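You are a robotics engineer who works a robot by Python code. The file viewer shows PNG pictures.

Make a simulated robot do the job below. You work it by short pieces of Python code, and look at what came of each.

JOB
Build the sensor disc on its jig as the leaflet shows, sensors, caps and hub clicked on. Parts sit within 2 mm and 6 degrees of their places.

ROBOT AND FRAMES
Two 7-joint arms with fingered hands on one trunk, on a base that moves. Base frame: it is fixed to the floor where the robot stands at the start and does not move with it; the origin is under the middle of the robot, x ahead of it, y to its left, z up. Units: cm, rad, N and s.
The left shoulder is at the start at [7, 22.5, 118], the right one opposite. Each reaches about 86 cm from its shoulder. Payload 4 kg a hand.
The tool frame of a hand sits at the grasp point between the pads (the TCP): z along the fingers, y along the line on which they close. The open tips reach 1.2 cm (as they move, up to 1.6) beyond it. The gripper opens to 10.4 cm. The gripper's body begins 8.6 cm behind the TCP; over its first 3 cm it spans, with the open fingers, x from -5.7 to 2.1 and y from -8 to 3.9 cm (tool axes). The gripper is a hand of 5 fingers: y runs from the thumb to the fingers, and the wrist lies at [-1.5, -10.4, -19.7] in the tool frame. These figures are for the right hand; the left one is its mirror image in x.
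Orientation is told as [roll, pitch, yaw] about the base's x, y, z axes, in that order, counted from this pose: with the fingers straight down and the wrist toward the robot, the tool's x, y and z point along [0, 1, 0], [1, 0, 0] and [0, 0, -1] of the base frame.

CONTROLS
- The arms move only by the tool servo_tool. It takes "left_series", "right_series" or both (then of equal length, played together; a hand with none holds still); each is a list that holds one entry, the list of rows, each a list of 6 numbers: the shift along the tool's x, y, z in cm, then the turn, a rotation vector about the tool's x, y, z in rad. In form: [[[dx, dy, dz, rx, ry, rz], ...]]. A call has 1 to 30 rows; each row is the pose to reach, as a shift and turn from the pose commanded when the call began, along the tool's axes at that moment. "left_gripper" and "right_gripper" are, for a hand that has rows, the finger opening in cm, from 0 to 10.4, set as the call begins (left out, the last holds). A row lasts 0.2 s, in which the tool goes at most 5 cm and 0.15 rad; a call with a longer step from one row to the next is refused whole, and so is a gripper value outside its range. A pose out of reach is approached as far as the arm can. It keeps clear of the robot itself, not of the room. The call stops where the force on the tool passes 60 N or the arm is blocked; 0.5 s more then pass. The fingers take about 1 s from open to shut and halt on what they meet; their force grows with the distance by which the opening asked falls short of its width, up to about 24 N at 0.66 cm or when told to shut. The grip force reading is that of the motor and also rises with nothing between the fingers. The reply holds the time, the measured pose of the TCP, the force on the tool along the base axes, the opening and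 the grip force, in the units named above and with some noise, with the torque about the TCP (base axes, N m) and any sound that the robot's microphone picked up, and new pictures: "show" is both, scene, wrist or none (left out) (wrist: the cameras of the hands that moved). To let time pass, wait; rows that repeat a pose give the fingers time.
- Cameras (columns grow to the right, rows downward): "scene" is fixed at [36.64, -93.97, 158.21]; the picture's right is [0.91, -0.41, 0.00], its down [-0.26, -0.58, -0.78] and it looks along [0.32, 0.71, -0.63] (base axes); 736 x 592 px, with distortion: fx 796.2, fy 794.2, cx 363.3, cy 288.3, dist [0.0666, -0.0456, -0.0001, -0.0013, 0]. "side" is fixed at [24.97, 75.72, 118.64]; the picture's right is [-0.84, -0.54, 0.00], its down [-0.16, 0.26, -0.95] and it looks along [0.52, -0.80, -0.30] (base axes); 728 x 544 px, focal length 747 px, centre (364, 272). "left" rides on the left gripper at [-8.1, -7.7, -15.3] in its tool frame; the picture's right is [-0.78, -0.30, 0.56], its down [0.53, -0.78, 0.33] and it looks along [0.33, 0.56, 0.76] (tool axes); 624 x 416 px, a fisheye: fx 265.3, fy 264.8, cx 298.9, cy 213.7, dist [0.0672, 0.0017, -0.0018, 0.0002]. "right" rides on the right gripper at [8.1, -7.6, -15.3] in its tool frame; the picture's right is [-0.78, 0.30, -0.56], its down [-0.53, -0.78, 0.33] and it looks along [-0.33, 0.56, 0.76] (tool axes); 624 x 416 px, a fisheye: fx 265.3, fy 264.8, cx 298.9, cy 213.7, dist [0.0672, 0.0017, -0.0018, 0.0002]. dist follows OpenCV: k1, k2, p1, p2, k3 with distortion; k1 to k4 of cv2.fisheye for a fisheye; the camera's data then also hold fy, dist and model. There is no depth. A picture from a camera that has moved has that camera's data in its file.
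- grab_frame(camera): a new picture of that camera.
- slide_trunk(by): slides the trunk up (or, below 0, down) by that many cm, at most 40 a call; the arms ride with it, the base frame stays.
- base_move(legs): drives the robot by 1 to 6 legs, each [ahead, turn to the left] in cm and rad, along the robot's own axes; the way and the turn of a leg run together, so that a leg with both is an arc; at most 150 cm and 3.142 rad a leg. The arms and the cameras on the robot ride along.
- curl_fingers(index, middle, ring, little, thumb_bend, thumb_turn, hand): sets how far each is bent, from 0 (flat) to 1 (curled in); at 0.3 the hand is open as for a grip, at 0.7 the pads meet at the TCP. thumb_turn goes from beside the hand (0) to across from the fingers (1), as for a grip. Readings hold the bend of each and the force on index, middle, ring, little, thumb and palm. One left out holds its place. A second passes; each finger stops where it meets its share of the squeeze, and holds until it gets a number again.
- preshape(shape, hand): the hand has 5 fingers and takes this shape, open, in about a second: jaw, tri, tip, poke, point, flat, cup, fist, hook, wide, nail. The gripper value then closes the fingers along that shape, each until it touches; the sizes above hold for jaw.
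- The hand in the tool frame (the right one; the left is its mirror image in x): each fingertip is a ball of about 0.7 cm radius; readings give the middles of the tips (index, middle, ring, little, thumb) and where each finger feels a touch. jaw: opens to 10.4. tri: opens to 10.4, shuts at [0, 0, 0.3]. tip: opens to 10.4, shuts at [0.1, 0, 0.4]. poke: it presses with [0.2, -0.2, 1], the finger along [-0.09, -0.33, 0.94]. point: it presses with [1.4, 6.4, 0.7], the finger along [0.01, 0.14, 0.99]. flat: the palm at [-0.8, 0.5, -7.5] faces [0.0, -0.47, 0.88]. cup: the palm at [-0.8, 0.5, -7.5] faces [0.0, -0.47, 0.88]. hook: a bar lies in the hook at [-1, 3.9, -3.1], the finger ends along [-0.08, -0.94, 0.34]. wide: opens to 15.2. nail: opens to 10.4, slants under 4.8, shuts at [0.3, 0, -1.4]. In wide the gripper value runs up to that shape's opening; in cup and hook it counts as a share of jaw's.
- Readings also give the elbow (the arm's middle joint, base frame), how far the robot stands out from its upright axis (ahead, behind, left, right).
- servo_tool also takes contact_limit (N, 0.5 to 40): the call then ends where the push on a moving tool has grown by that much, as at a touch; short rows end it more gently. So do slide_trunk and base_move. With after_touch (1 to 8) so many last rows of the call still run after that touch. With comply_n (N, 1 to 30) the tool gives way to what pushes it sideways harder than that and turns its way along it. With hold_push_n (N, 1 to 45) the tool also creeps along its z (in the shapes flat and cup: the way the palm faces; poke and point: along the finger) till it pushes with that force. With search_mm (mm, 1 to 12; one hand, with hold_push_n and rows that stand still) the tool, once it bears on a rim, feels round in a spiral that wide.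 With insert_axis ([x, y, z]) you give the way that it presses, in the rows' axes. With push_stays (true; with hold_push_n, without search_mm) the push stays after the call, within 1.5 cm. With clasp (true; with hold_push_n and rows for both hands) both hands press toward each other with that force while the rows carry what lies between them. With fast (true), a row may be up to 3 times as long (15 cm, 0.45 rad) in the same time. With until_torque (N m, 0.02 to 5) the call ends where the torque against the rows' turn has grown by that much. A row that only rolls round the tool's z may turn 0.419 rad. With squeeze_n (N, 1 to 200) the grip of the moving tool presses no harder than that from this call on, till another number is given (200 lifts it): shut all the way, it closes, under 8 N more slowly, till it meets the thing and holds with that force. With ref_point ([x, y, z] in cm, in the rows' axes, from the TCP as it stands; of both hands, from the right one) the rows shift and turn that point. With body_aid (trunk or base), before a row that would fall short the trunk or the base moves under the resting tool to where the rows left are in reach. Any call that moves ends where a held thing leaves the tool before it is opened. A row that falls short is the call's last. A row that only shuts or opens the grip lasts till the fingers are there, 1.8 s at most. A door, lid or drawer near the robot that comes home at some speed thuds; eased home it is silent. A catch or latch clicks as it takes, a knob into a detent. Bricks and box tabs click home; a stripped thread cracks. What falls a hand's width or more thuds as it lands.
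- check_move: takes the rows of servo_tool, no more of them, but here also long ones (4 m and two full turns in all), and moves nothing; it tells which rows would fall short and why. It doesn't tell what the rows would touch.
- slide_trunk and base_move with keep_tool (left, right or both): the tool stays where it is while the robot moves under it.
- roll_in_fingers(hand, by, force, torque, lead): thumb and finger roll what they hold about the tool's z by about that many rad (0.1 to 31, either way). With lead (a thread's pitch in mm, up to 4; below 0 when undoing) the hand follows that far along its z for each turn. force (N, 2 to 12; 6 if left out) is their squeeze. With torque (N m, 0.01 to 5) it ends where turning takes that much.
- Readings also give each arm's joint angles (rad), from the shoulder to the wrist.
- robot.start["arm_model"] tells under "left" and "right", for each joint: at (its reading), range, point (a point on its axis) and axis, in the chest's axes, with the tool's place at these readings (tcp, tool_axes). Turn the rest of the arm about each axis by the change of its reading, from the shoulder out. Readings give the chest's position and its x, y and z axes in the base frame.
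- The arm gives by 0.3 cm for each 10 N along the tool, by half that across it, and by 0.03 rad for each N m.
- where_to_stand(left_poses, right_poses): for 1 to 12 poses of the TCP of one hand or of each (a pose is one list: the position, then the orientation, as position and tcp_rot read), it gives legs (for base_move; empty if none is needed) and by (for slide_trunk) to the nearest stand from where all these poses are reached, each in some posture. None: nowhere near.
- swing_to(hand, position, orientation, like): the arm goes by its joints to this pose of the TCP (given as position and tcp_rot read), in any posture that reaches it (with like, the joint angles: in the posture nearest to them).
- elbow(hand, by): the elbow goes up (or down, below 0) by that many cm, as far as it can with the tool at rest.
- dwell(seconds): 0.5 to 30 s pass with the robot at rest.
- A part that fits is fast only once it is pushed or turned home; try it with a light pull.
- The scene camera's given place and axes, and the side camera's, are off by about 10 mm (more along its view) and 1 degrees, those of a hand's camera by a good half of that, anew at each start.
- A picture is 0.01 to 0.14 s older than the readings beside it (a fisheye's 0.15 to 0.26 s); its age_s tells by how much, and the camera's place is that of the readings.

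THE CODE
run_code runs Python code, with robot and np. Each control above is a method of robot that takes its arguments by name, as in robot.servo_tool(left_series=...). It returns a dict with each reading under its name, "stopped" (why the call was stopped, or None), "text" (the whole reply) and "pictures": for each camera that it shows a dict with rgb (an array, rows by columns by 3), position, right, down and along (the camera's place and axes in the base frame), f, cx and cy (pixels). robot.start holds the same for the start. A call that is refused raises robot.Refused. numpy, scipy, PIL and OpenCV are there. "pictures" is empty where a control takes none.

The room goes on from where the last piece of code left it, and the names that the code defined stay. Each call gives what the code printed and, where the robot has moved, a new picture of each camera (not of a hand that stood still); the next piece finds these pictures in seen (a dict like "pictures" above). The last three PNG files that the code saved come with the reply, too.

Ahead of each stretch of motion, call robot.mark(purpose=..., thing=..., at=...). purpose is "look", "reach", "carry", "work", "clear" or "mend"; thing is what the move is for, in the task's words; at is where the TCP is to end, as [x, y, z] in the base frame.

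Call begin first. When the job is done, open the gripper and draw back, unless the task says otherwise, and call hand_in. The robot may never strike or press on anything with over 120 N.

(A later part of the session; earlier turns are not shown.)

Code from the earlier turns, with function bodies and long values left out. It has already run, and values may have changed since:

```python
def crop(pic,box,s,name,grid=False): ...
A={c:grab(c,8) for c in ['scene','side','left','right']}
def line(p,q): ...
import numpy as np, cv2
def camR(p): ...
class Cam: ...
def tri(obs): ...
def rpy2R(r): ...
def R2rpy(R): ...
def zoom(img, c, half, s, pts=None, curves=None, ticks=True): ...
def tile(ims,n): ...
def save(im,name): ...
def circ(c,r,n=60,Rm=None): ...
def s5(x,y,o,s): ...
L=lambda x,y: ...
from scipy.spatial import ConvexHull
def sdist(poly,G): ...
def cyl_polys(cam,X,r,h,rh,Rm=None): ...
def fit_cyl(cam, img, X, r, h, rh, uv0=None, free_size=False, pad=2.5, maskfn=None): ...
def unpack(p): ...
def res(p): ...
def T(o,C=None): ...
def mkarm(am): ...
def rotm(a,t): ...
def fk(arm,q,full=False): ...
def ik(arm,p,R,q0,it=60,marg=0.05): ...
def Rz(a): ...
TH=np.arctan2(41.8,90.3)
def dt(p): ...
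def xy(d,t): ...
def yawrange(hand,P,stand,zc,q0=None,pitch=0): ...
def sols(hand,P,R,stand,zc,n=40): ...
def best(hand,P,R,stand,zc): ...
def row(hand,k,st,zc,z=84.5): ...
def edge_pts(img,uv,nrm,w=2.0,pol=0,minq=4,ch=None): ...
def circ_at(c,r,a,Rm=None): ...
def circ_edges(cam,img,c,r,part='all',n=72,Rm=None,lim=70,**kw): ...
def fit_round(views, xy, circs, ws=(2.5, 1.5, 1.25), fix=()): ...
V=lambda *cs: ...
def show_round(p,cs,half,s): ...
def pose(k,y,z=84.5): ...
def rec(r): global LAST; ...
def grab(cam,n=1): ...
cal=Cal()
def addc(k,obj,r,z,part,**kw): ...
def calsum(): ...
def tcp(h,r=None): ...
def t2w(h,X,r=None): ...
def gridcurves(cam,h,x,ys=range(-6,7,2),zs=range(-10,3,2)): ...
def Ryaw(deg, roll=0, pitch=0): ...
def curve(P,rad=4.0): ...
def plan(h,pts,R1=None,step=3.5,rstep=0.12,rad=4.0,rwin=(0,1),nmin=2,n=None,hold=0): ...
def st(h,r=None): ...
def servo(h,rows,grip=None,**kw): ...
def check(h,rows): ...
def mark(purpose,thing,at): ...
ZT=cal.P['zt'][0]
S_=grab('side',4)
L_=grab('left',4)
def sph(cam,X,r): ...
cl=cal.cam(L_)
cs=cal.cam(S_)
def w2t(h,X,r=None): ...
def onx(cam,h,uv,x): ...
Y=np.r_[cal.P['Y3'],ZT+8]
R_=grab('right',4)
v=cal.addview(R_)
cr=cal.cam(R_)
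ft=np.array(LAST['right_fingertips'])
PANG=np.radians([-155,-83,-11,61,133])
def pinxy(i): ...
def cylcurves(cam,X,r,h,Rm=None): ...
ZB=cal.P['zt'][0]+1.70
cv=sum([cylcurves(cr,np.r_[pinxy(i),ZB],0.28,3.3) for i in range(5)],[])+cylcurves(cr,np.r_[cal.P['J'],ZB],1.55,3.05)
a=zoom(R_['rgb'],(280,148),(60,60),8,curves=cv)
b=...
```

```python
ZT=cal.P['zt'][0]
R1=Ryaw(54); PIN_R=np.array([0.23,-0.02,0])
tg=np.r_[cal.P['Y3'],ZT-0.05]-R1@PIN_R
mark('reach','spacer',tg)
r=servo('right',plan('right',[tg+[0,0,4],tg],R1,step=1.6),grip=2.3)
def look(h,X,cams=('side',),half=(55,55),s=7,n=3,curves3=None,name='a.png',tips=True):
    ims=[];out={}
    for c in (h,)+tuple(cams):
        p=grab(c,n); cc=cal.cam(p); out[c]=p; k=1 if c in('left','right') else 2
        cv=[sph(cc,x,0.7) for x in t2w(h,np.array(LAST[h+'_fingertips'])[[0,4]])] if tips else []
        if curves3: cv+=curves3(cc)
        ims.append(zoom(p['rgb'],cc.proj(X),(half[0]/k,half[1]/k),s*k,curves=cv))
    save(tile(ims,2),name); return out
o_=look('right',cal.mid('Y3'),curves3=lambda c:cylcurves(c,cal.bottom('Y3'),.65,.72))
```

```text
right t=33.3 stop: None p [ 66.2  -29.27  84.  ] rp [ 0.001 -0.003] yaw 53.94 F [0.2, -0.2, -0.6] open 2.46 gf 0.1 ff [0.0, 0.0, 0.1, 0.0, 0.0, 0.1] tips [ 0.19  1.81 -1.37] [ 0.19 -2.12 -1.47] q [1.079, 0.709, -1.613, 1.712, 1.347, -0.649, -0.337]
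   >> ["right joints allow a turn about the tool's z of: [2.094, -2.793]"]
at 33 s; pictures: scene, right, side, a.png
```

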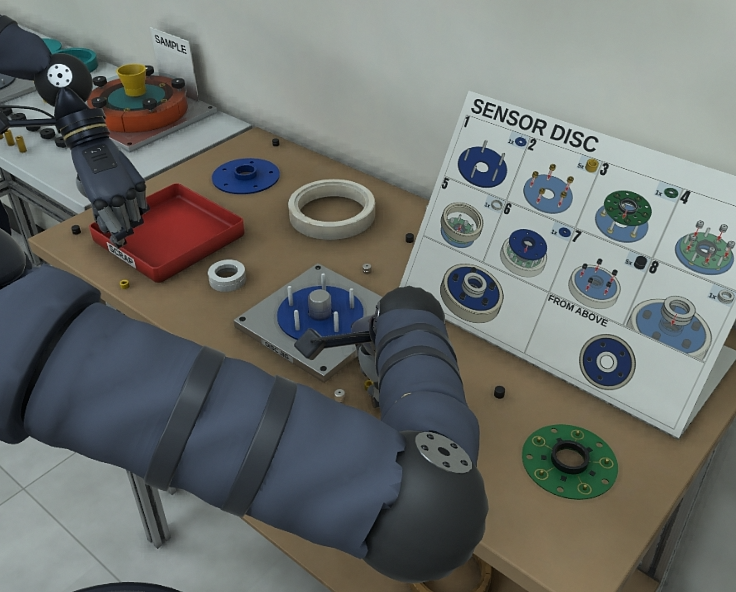

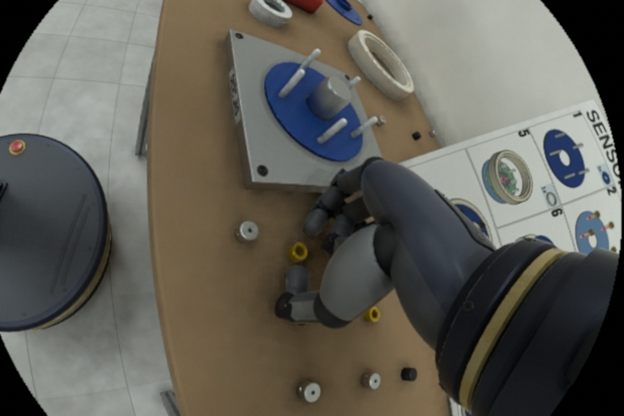

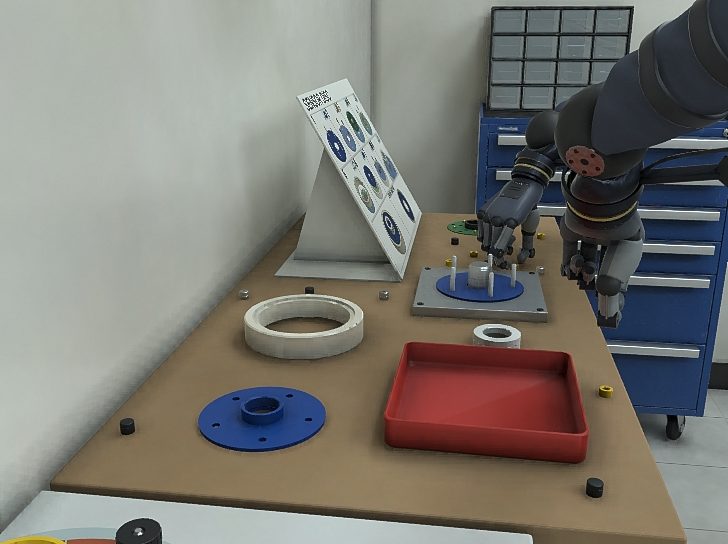

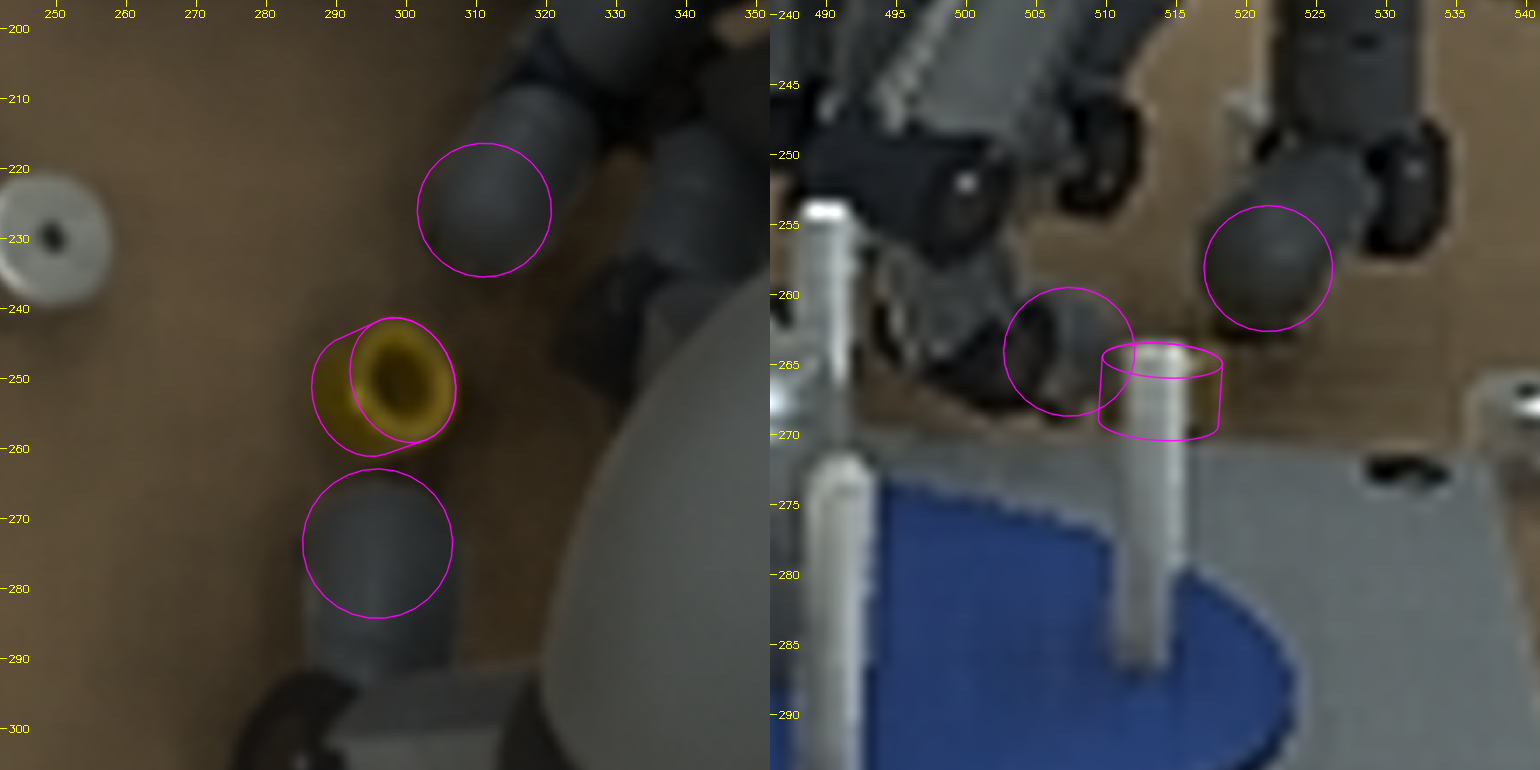

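```python
v=cal.addview(o_['right']); cal.measure(v,['Y3','S1','S2','S3','C2','Y2','K0','K1'],['bF','bN','rT']); cal.solve(); cal.report(v); calsum()
print('spacer in tool',w2t('right',cal.bottom('Y3')))
Z6=[0,0,0,0,0,0]
mark('reach','spacer',tcp('right')[0]-[0,0,0.6])
r=servo('right',[Z6]*4,hold_push_n=3)
```

```text
8 right [-0.001  0.     0.    -0.021  0.004  0.049] Y3(-0.1,0.2) S1(-0.1,0.0) S2(-0.0,-0.2) S3(0.2,-0.0) C2(0.3,0.0) Y2(-0.1,-0.1) K0(-0.0,-0.4) K1(0.0,-0.0) bF:0.19 bN:0.07 rT:0.25
cam_scene [ 0.006  0.001  0.018 -0.289  0.741  0.382] [0.001 0.001 0.001 0.118 0.214 0.19 ]
cam_side [-0.003  0.001 -0.    -0.949 -0.712  0.469] [0.    0.001 0.001 0.118 0.253 0.135]
cam_left [ 0.006  0.004 -0.001  0.37  -0.55   0.466] [0.001 0.001 0.001 0.152 0.109 0.206]
cam_right [-0.003  0.011 -0.004  0.193  0.6   -0.948] [0.001 0.001 0.001 0.151 0.101 0.203]
zt [84.094] [0.264]
J [ 65.361 -14.859] [0.035 0.037]
bF [5.976 1.685] [0.011 0.016]
gF [5.34 0.11] [0.013 0.021]
spacer in tool [ 0.156 -0.112 -0.094]
right t=34.4 stop: None p [ 66.17 -29.21  83.62] rp [ 0.    -0.002] yaw 53.94 F [1.1, -0.5, 0.3] open 2.33 gf 0.1 ff [0.1, 0.0, 0.0, 0.0, 0.0, 0.1] tips [ 0.38  1.84 -1.22] [ 0.08 -2.   -1.46] q [1.072, 0.705, -1.614, 1.702, 1.344, -0.644, -0.342]
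   >> ["right joints allow a turn about the tool's z of: [2.967, -2.793]"]
at 34 s; pictures: scene, right, side
```

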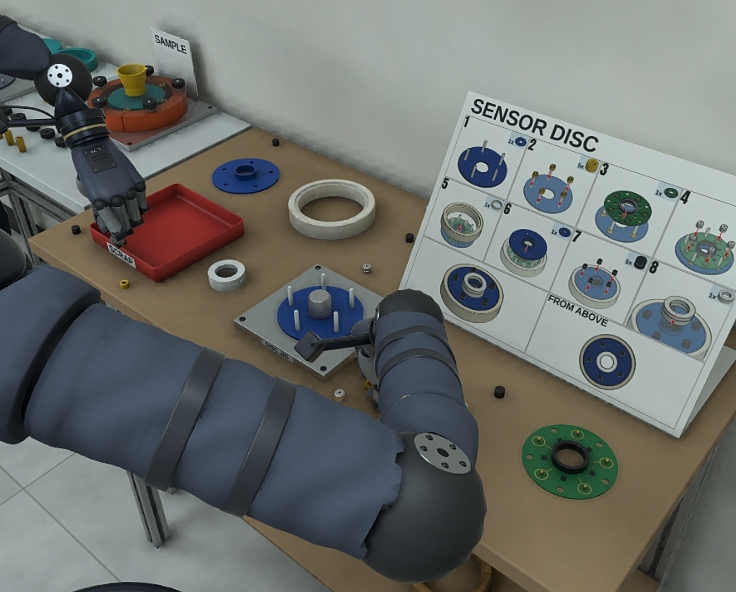

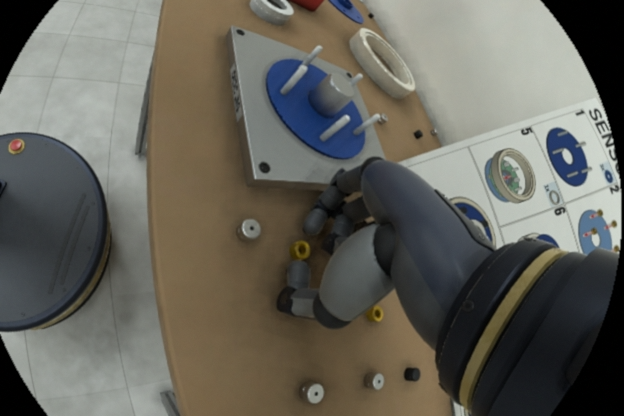

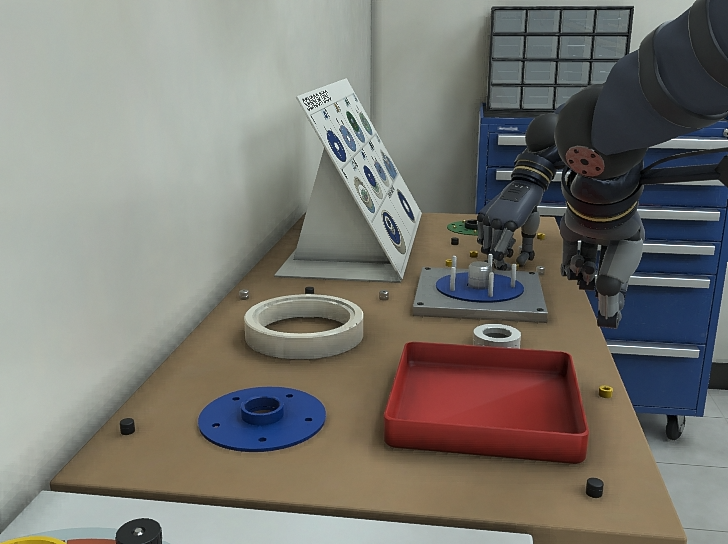

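```python
print(r['text'])
o_=look('right',cal.mid('Y3'),curves3=lambda c:cylcurves(c,cal.bottom('Y3'),.65,.72))
```

```text
time: 34.4
left_position: [42.18, 5.51, 91.97]
left_tcp_rot: [-0.001, -0.005, -1.395]
left_force: [-0.9, -0.4, -0.5]
left_mean force: [0.08, 0.28, -0.11]
left_wrist_torque: [-0.01, -0.01, -0.03]
left_opening: 2.37
left_grasp_force: 0.0
left_shape: nail
left_bend: [0.72, 0.93, 0.95, 0.96, 0.5, 1.0]
left_finger forces: [0.0, 0.1, 0.0, 0.1, 0.0, 0.0]
left_fingertips: [[-0.16, 1.84, -1.35], [0.94, -0.43, -4.67], [2.55, -0.73, -5.54], [3.62, -0.84, -6.13], [-0.18, -1.9, -1.48]]
left_joint angles: [0.763, 1.714, -1.403, 2.281, 1.957, -0.693, -1.314]
left_elbow: [19.05, 28.93, 128.31]
right_position: [66.17, -29.21, 83.62]
right_tcp_rot: [0.0, -0.002, 1.375]
right_force: [1.1, -0.5, 0.3]
right_mean force: [-0.1, 0.04, 0.12]
right_wrist_torque: [-0.01, 0.0, 0.0]
right_opening: 2.33
right_grasp_force: 0.1
right_shape: nail
right_bend: [0.71, 0.93, 0.95, 0.96, 0.5, 1.0]
right_finger forces: [0.1, 0.0, 0.0, 0.0, 0.0, 0.1]
right_fingertips: [[0.38, 1.84, -1.22], [-0.87, -0.39, -4.62], [-2.44, -0.66, -5.53], [-3.56, -0.87, -6.23], [0.08, -2.0, -1.46]]
right_joint angles: [1.072, 0.705, -1.614, 1.702, 1.344, -0.644, -0.342]
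right_elbow: [52.49, -65.99, 113.33]
right joints allow a turn about the tool's z of: [2.967, -2.793]
trunk travel left (down, up): [-75.5, 18.5]
robot x, y, heading: [18.65, -26.61, 0.088]
stands out: [53.9, 27.0, 62.2, 49.1]
chest position: [18.58, -26.37, 126.0]
chest axes: [[0.9961, 0.0881, -0.0001], [-0.0881, 0.9961, -0.0001], [0.0001, 0.0001, 1.0]]
at 34 s; pictures: a.png
```

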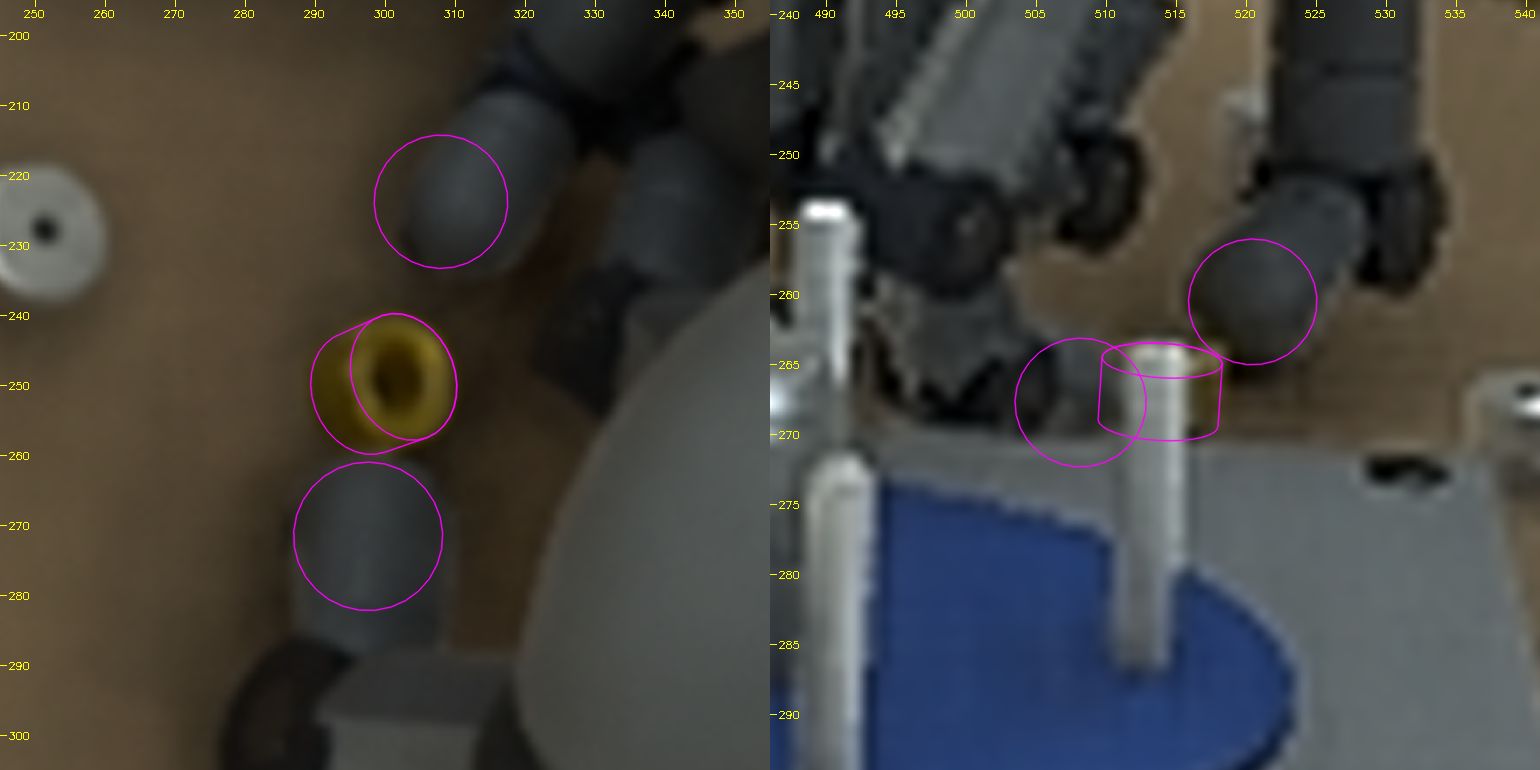

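```python
def st(h,r=None):
    r=r or LAST; p,R=tcp(h,r); e=np.array(r[h+'_tcp_rot']); f=np.array(r[h+'_fingertips'])
    print(h,'t=%.1f'%r['time'],'stop:',r['stopped'],'p',p,'rp',e[:2],'yaw %.2f'%np.degrees(e[2]-TH),'F',r[h+'_force'],'mF',r.get(h+'_mean force'),'open',r[h+'_opening'],'gf',r[h+'_grasp_force'],'ff',r[h+'_finger forces'],'tips',f[0],f[4],'q',np.round(r[h+'_joint angles'],2))
    known=('time','left_','right_','trunk','robot x','stands','chest','left joints allow','right joints allow')
    ex=[l for l in r['text'].split('\n') if not l.startswith(known) or ('touch' in l and l.startswith(h))]
    if ex: print('   >>',ex)
r=servo('right',[Z6]*6,hold_push_n=3)
```

```text
right t=35.7 stop: None p [ 66.25 -29.26  83.16] rp [0.002 0.002] yaw 53.83 F [0.5, 0.9, 2.4] mF [0.12, 0.2, 1.94] open 2.36 gf 0.0 ff [2.2, 0.0, 0.1, 0.1, 0.0, 0.0] tips [ 0.26  1.91 -1.45] [ 0.08 -2.   -1.46] q [ 1.07  0.7  -1.61  1.7   1.34 -0.64 -0.34]
   >> ['right_touch: [[0.55, 1.45, -0.69], -, -, -, -]']
at 36 s; pictures: scene, side
```

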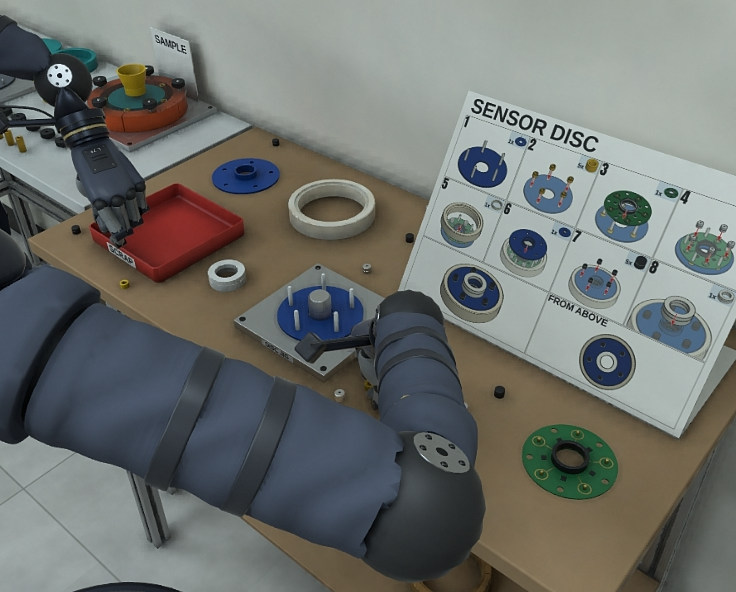

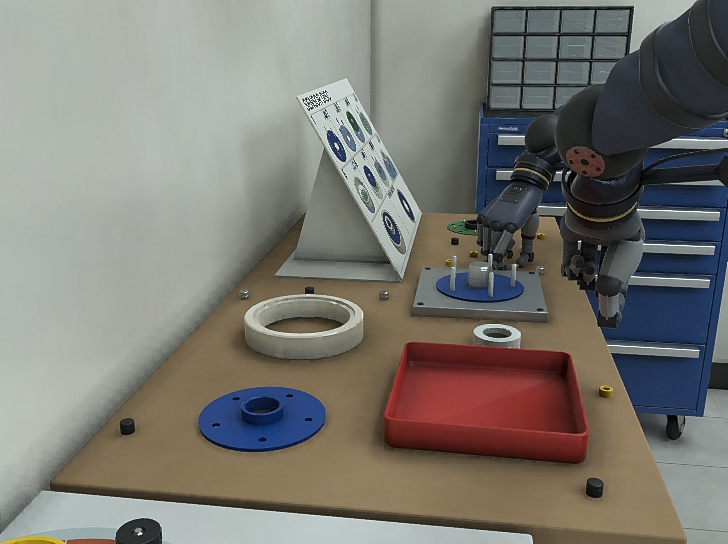

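```python
cal.P0['zt'][:]=83.86; cal.S['zt'][:]=0.05
r=servo('right',[Z6]*2,grip=0,squeeze_n=5,hold_push_n=3)
cal.solve(); calsum()
o_=look('right',cal.mid('Y3'),curves3=lambda c:cylcurves(c,cal.bottom('Y3'),.65,.72),half=(35,35),s=11)
```

```text
right t=36.6 stop: None p [ 66.24 -29.24  83.2 ] rp [0.002 0.002] yaw 53.83 F [0.3, 1.6, 4.1] mF [0.03, 0.75, 3.09] open 1.07 gf 3.1 ff [5.2, 0.0, 0.0, 0.1, 1.2, 0.0] tips [ 0.35  1.15 -1.38] [ 0.25 -1.41 -1.52] q [ 1.07  0.7  -1.61  1.7   1.34 -0.64 -0.34]
   >> ['right_touch: [[0.49, 1.21, -0.78], -, -, -, [0.27, -0.71, -1.47]]']
cam_scene [ 0.006  0.001  0.018 -0.29   0.912  0.517] [0.001 0.001 0.001 0.118 0.081 0.108]
cam_side [-0.003  0.001 -0.    -0.951 -0.499  0.533] [0.    0.001 0.001 0.118 0.06  0.113]
cam_left [ 0.006  0.004 -0.001  0.495 -0.476  0.635] [0.001 0.001 0.001 0.05  0.067 0.064]
cam_right [-0.003  0.011 -0.004  0.069  0.676 -0.777] [0.001 0.001 0.001 0.049 0.051 0.053]
zt [83.868] [0.049]
J [ 65.362 -14.859] [0.035 0.037]
bF [5.976 1.686] [0.011 0.016]
gF [5.341 0.11 ] [0.013 0.021]
at 37 s; pictures: scene, right, side, a.png
```

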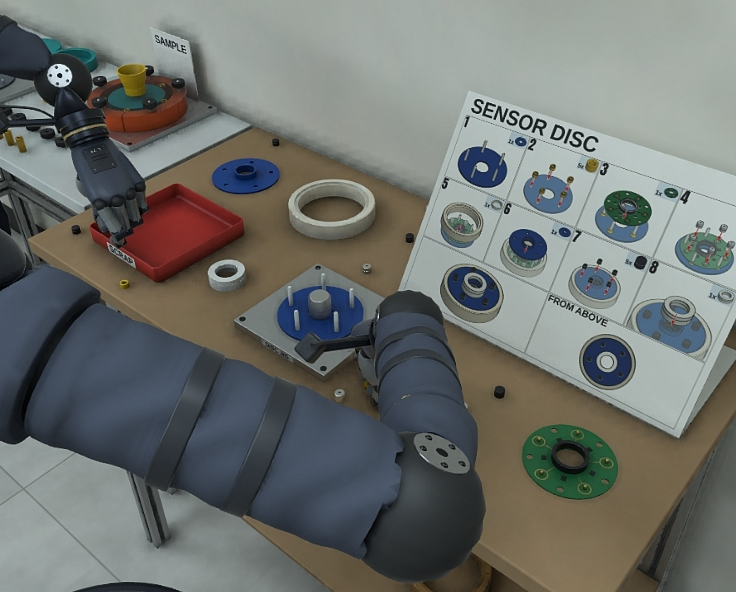

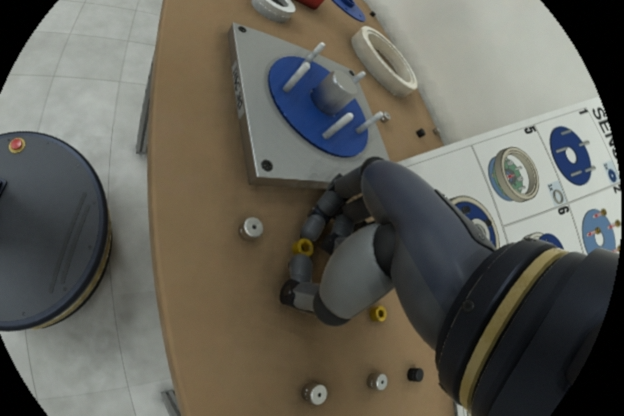

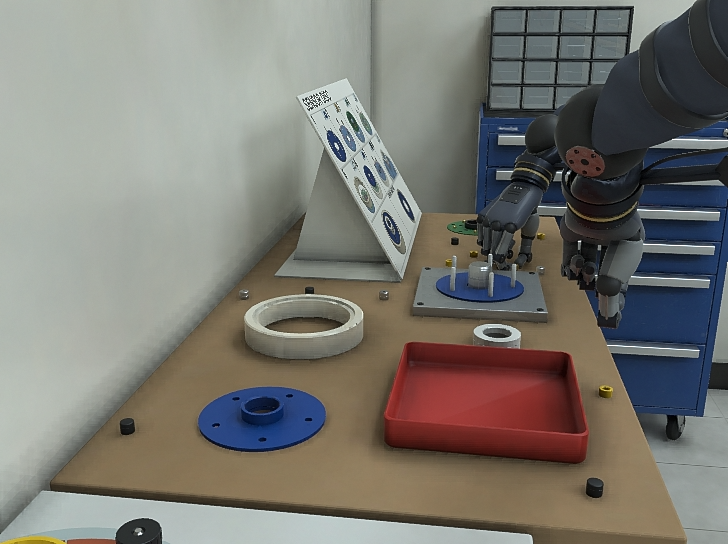

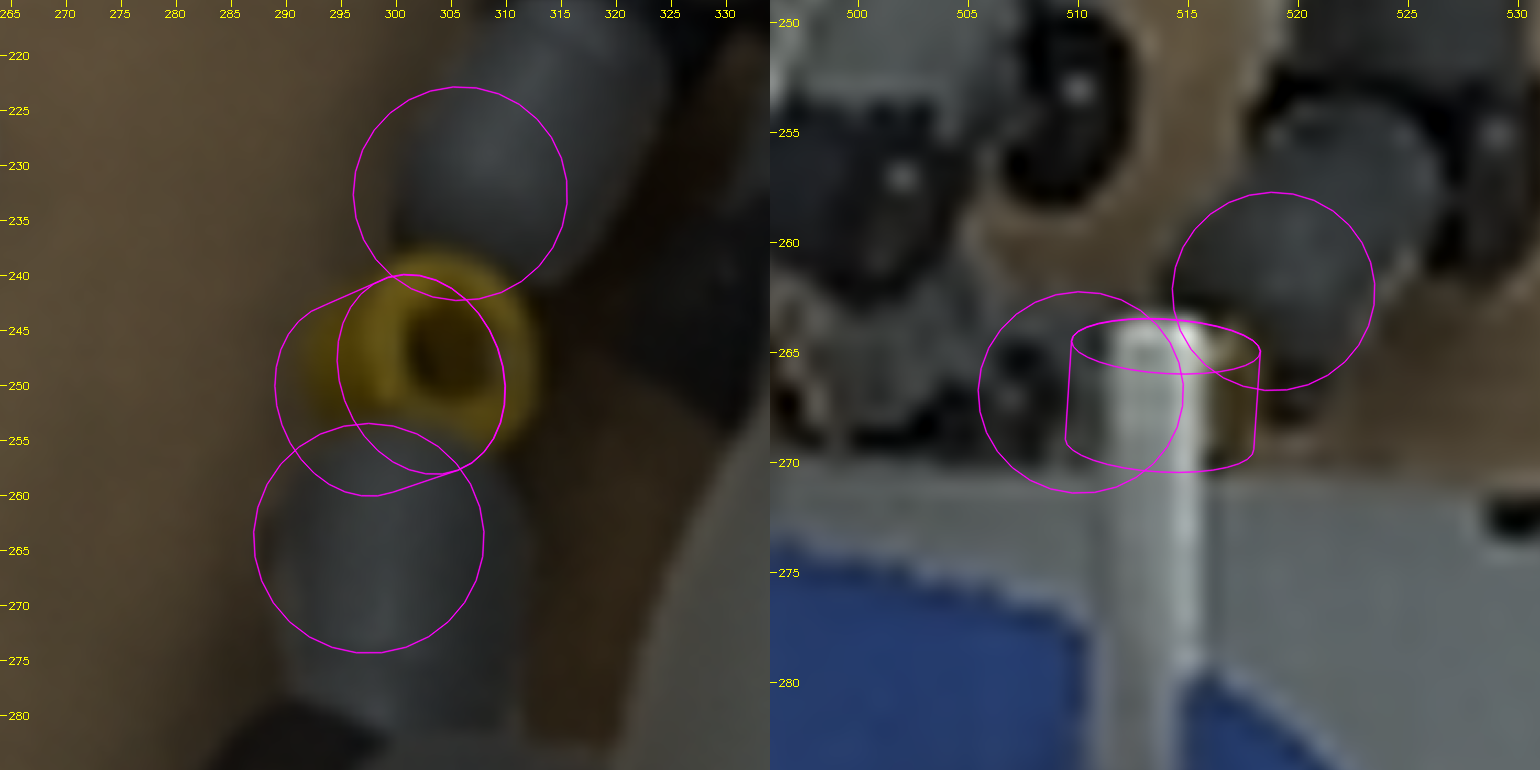

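```python
cal.P0['zt'][:]=83.97
v=cal.addview(o_['right']); cal.measure(v,['S1','S2','S3','C2','Y2','K0','K1'],['bF','bN','rT']); cal.solve(); cal.report(v)
ZT=cal.P['zt'][0]
def toolcam(h):
    # calibrated hand camera in the tool frame
    p=A[h]; c=Cam({k:v for k,v in p.items() if k not in('rgb','f32','_c')}); 
    return c
def fit_held(cam,img,X,kind,Rm=None,free=('xy',),verbose=True):
    pass
cr=cal.cam(o_['right'])
def top_centre(cam,img,X,kind):
    r,h,rh=DIM[kind]
    uv,b,e=fit_cyl(cam,img,X,r,h,rh,pad=1.0)
    return cam.onz(uv,X[2]+h/2)-[0,0,h/2],uv,e
X,uv,e=top_centre(cr,o_['right']['f32'],cal.bottom('Y3')+tcp('right')[1]@[0,0.15,0],'Y'); held=w2t('right',X); print(X,uv,e,held)
ZPIN=ZT+5.0
R1=Ryaw(54); tg=np.r_[pinxy(2),ZPIN+0.6]-R1@held
p0=tcp('right')[0]
rows=[[0,0,-0.8,0,0,0],[0,0,-1.6,0,0,0]]
def plan2(h,pre,pts,R1,**kw):
    # rows 'pre' first (tool axes), then a path from there
    global LAST
    keep=LAST; p,R=tcp(h); L2=dict(LAST); L2[h+'_position']=p+R@np.array(pre[-1][:3]); LAST=L2
    try: rows=plan(h,pts,R1,**kw)
    finally: LAST=keep
    return pre+(np.array(rows)+np.r_[pre[-1][:3],0,0,0]).round(4).tolist()
rows=plan2('right',rows,[np.r_[p0[:2],tg[2]+1.5],tg+[0,0,1.5],tg],R1,step=2.5,rad=2.5)
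mark('carry','spacer',tg)
r=servo('right',rows)
o_=look('right',np.r_[pinxy(2),ZPIN],cams=('side','scene'),curves3=lambda c:cylcurves(c,t2w('right',held),.65,.72)+cylcurves(c,np.r_[pinxy(2),ZT+1.7],.28,3.3),half=(35,35),s=11,tips=False)
```

```text
9 right [-0.     0.002  0.    -0.043 -0.003 -0.118] S1(-0.1,0.4) S2(-0.2,-0.2) S3(-0.1,-0.2) C2(-0.0,-0.2) Y2(1.5,-3.9) K0(-0.1,-0.1) K1(-0.1,0.2) bF:0.18 bN:0.13 rT:0.26
[ 66.02  -29.186  83.976] [301.951 247.956] 7.102274828385594 [ 0.228  0.008 -0.775]
right t=39.4 stop: None p [ 70.13 -15.76  88.62] rp [-0.003  0.002] yaw 53.88 F [-0.5, -0.1, 0.8] mF None open 0.83 gf 5.3 ff [4.2, 0.0, 0.0, 0.0, 4.1, 0.1] tips [ 0.45  0.98 -1.4 ] [ 0.3  -1.27 -1.49] q [ 1.18  0.33 -1.56  1.46  1.32 -0.78 -0.19]
   >> ['right_touch: [[0.32, 0.49, -1.3], -, -, -, [0.27, -0.72, -1.51]]']
at 39 s; pictures: scene, right, side, a.png
```

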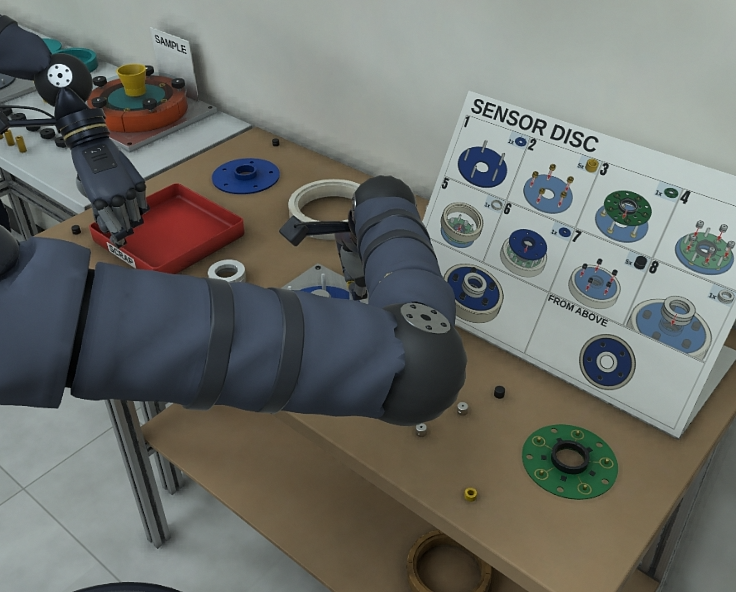

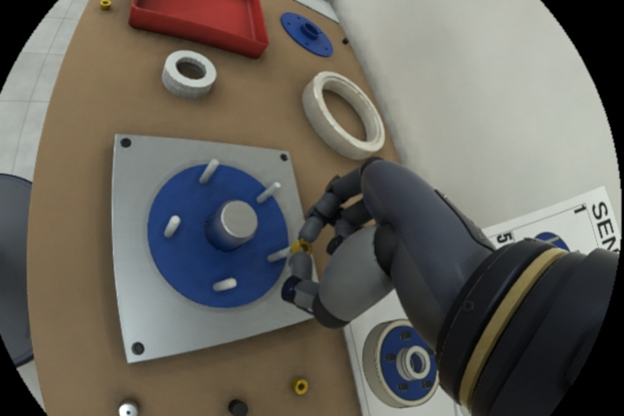

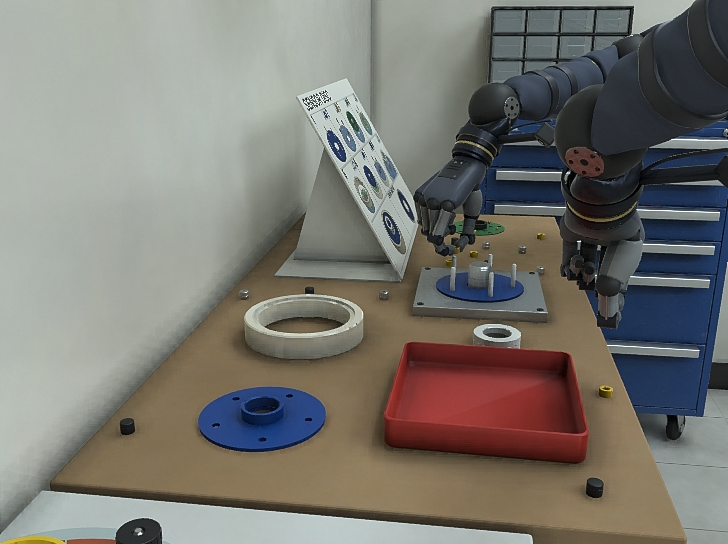

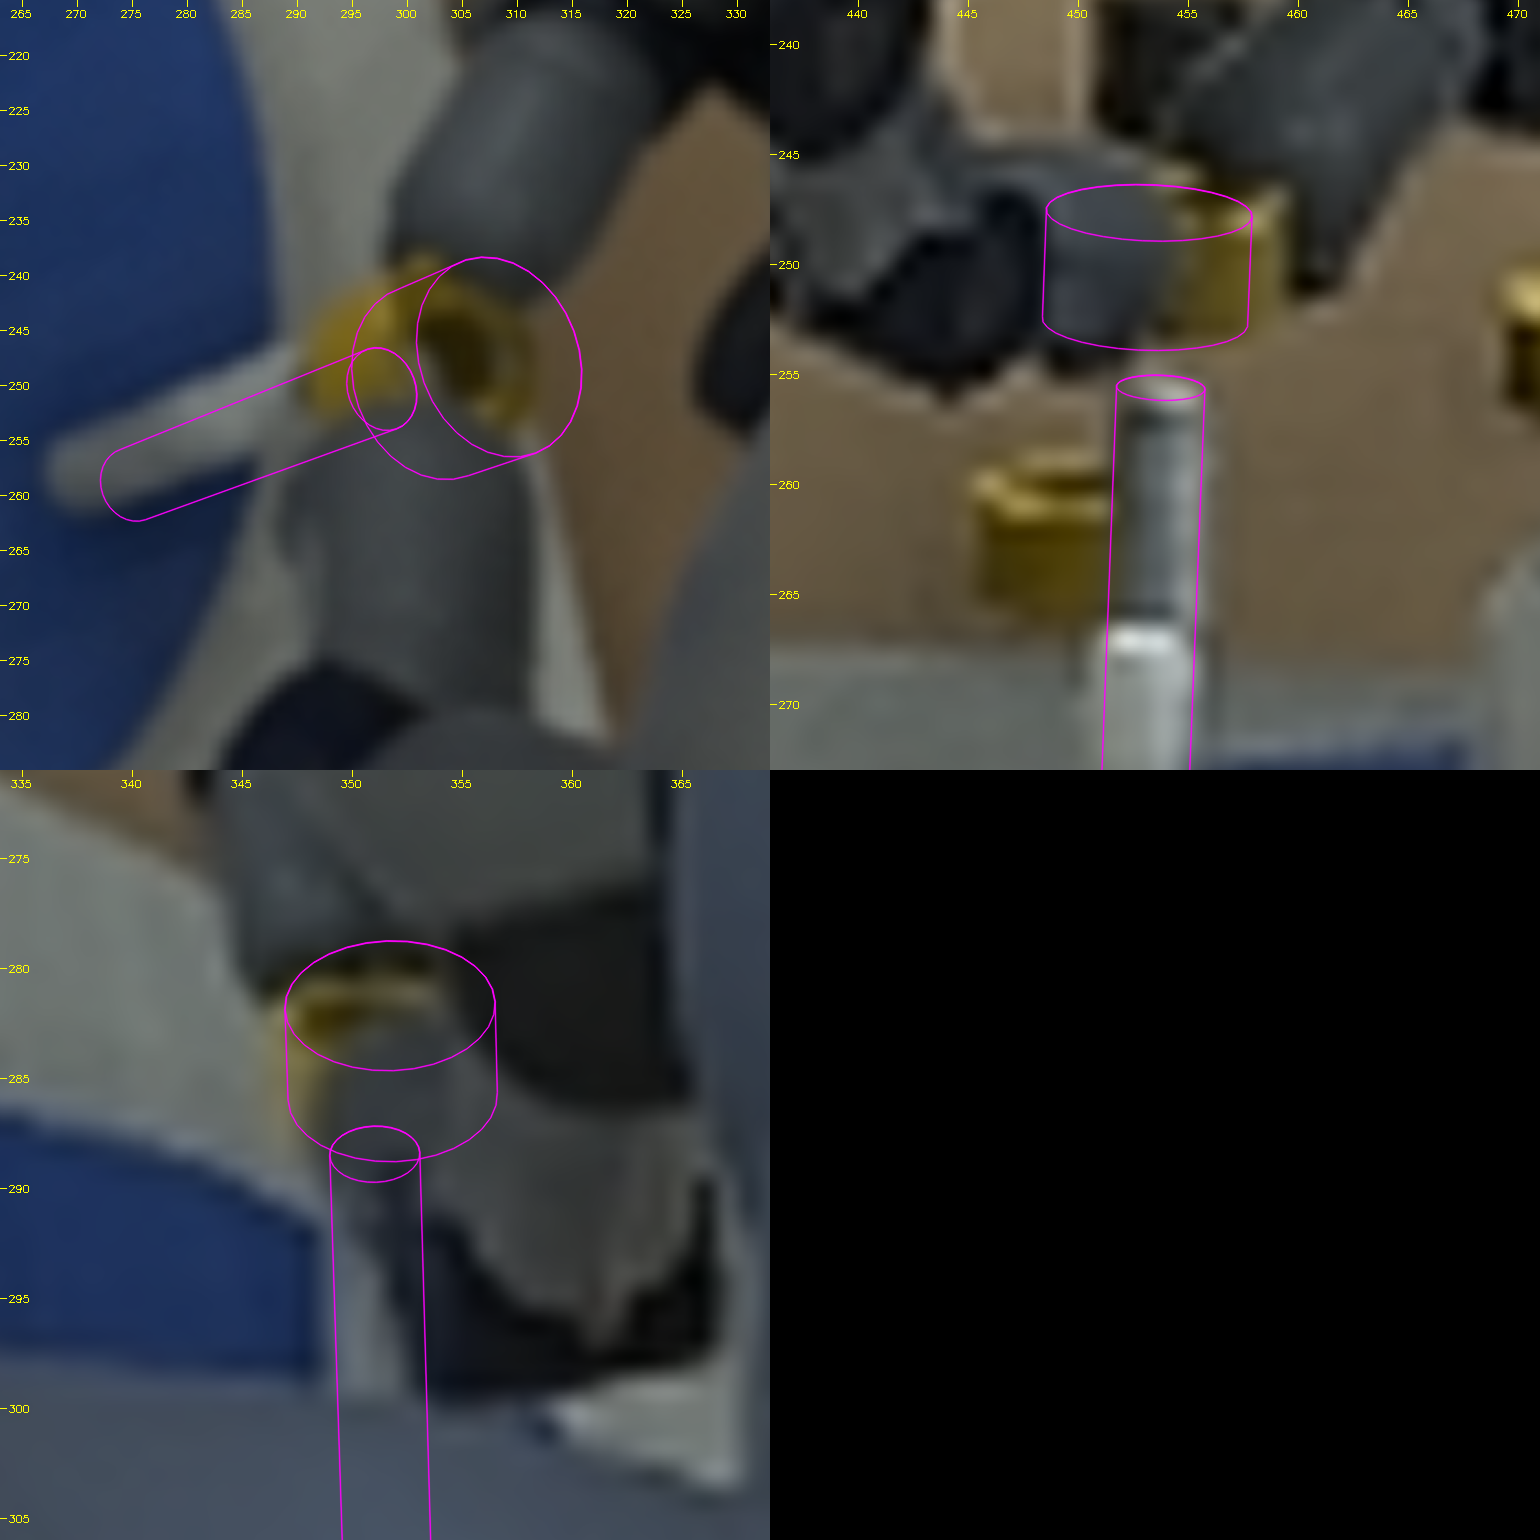

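```python
print(o_['right']['age_s'],o_['side']['age_s'])
for i in (8,9): cal.S['v%d'%i]=np.array([.003]*3+[.1,.1,.3])
cal.views[9]['pts'].pop('Y2')
r=rec(robot.dwell(seconds=0.5)); st('right')
o_=look('right',np.r_[pinxy(2),ZPIN],cams=('side','scene'),curves3=lambda c:cylcurves(c,t2w('right',held),.65,.72)+cylcurves(c,np.r_[pinxy(2),ZT+1.7],.28,3.3),half=(35,35),s=11,tips=False)
print(o_['right']['all'][:,:3])
```

```text
0.233 0.091
right t=39.9 stop: None p [ 70.15 -15.77  88.62] rp [-0.003  0.   ] yaw 53.88 F [-0.1, 0.2, -0.7] mF [-0.12, 0.32, 0.3] open 0.83 gf 5.3 ff [4.2, 0.0, 0.0, 0.0, 4.1, 0.0] tips [ 0.45  0.98 -1.4 ] [ 0.3  -1.27 -1.49] q [ 1.18  0.33 -1.56  1.46  1.32 -0.78 -0.19]
   >> ['right_touch: [[0.28, 0.53, -1.28], -, -, -, [0.27, -0.78, -1.63]]']
[[ 60.29 -21.66 103.91]
 [ 60.29 -21.66 103.91]
 [ 60.29 -21.66 103.91]]
at 40 s; pictures: scene, side, a.png
```

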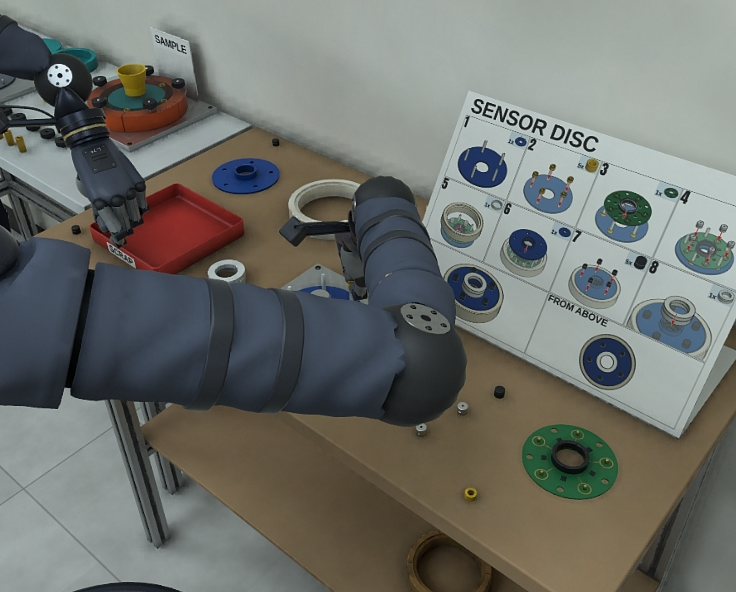

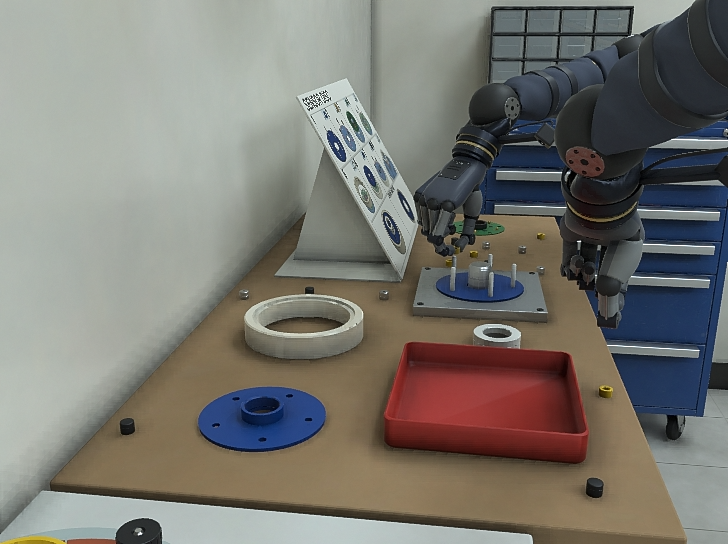

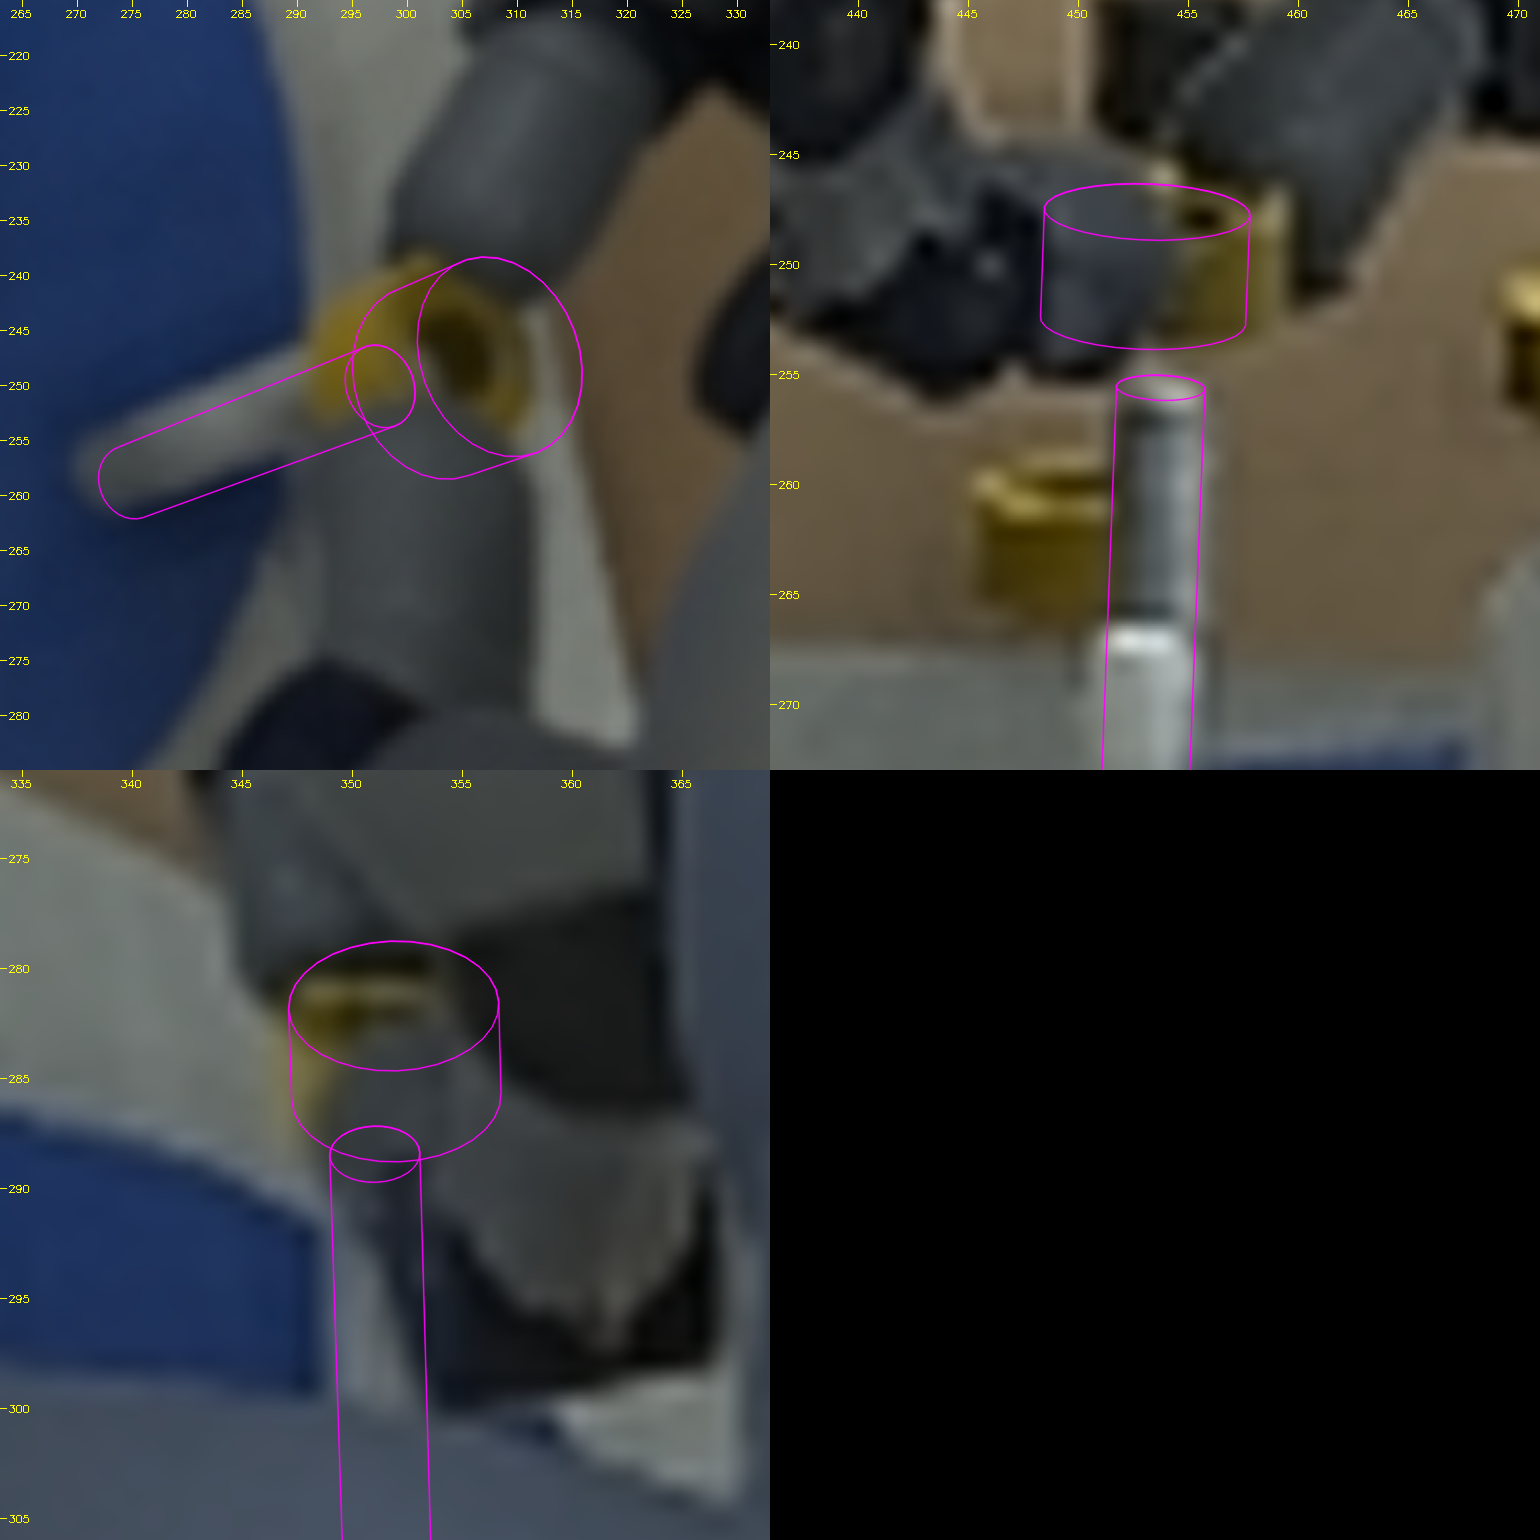

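```python
v=cal.addview(o_['right']); cal.measure(v,['K0','K1','K3','Y1','C1','S1'],['bF','bN','hT','hI','rT'],w=3); cal.solve(); cal.measure(v,['K0','K1','K3','Y1','C1'],['bF','bN','hT','hI','rT'],w=1.5); cal.solve(); cal.report(v); calsum()
def vtcp(pic,h,r=None):
    # TCP pose that goes with the corrected camera of this picture
    p,R=tcp(h,r); c0=cal.cam(pic,vid=-1); c1=cal.cam(pic); Q=c1.R@c0.R.T
    return c1.t+Q@(p-c0.t),Q@R
def boost(im,g=0.6): return (255*(np.clip(im,0,255)/255)**g)
def yel(im): 
    y=(im[...,1]-im[...,2])/(im.sum(-1)+20); return np.repeat(np.clip(y*700,0,255)[...,None],3,-1)
ims=[]
for p in (cal.views[9]['pic'],o_['right']):
    ims+=[zoom(boost(p['f32']),(302,248),20,14),zoom(yel(p['f32']),(302,248),20,14)]
save(tile(ims,2),'a.png')
```

```text
10 right [-0.    -0.001  0.     0.057 -0.03   0.025] K0(-0.2,0.1) K1(-0.0,-0.1) K3(0.3,-0.0) Y1(0.1,-0.0) bF:0.12 bN:0.09 hT:0.09 hI:0.07 rT:0.11
cam_scene [ 0.006 -0.     0.018 -0.197  0.873  0.45 ] [0.001 0.001 0.001 0.117 0.081 0.11 ]
cam_side [-0.003  0.001 -0.    -0.843 -0.578  0.508] [0.    0.001 0.001 0.114 0.06  0.112]
cam_left [ 0.006  0.004 -0.001  0.456 -0.554  0.543] [0.001 0.001 0.001 0.05  0.065 0.064]
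cam_right [-0.001  0.011 -0.004  0.151  0.735 -0.834] [0.001 0.001 0.001 0.049 0.048 0.052]
zt [83.974] [0.049]
J [ 65.337 -14.877] [0.035 0.037]
bF [5.975 1.68 ] [0.01  0.015]
gF [5.338 0.112] [0.013 0.021]
at 40 s; pictures: a.png
```

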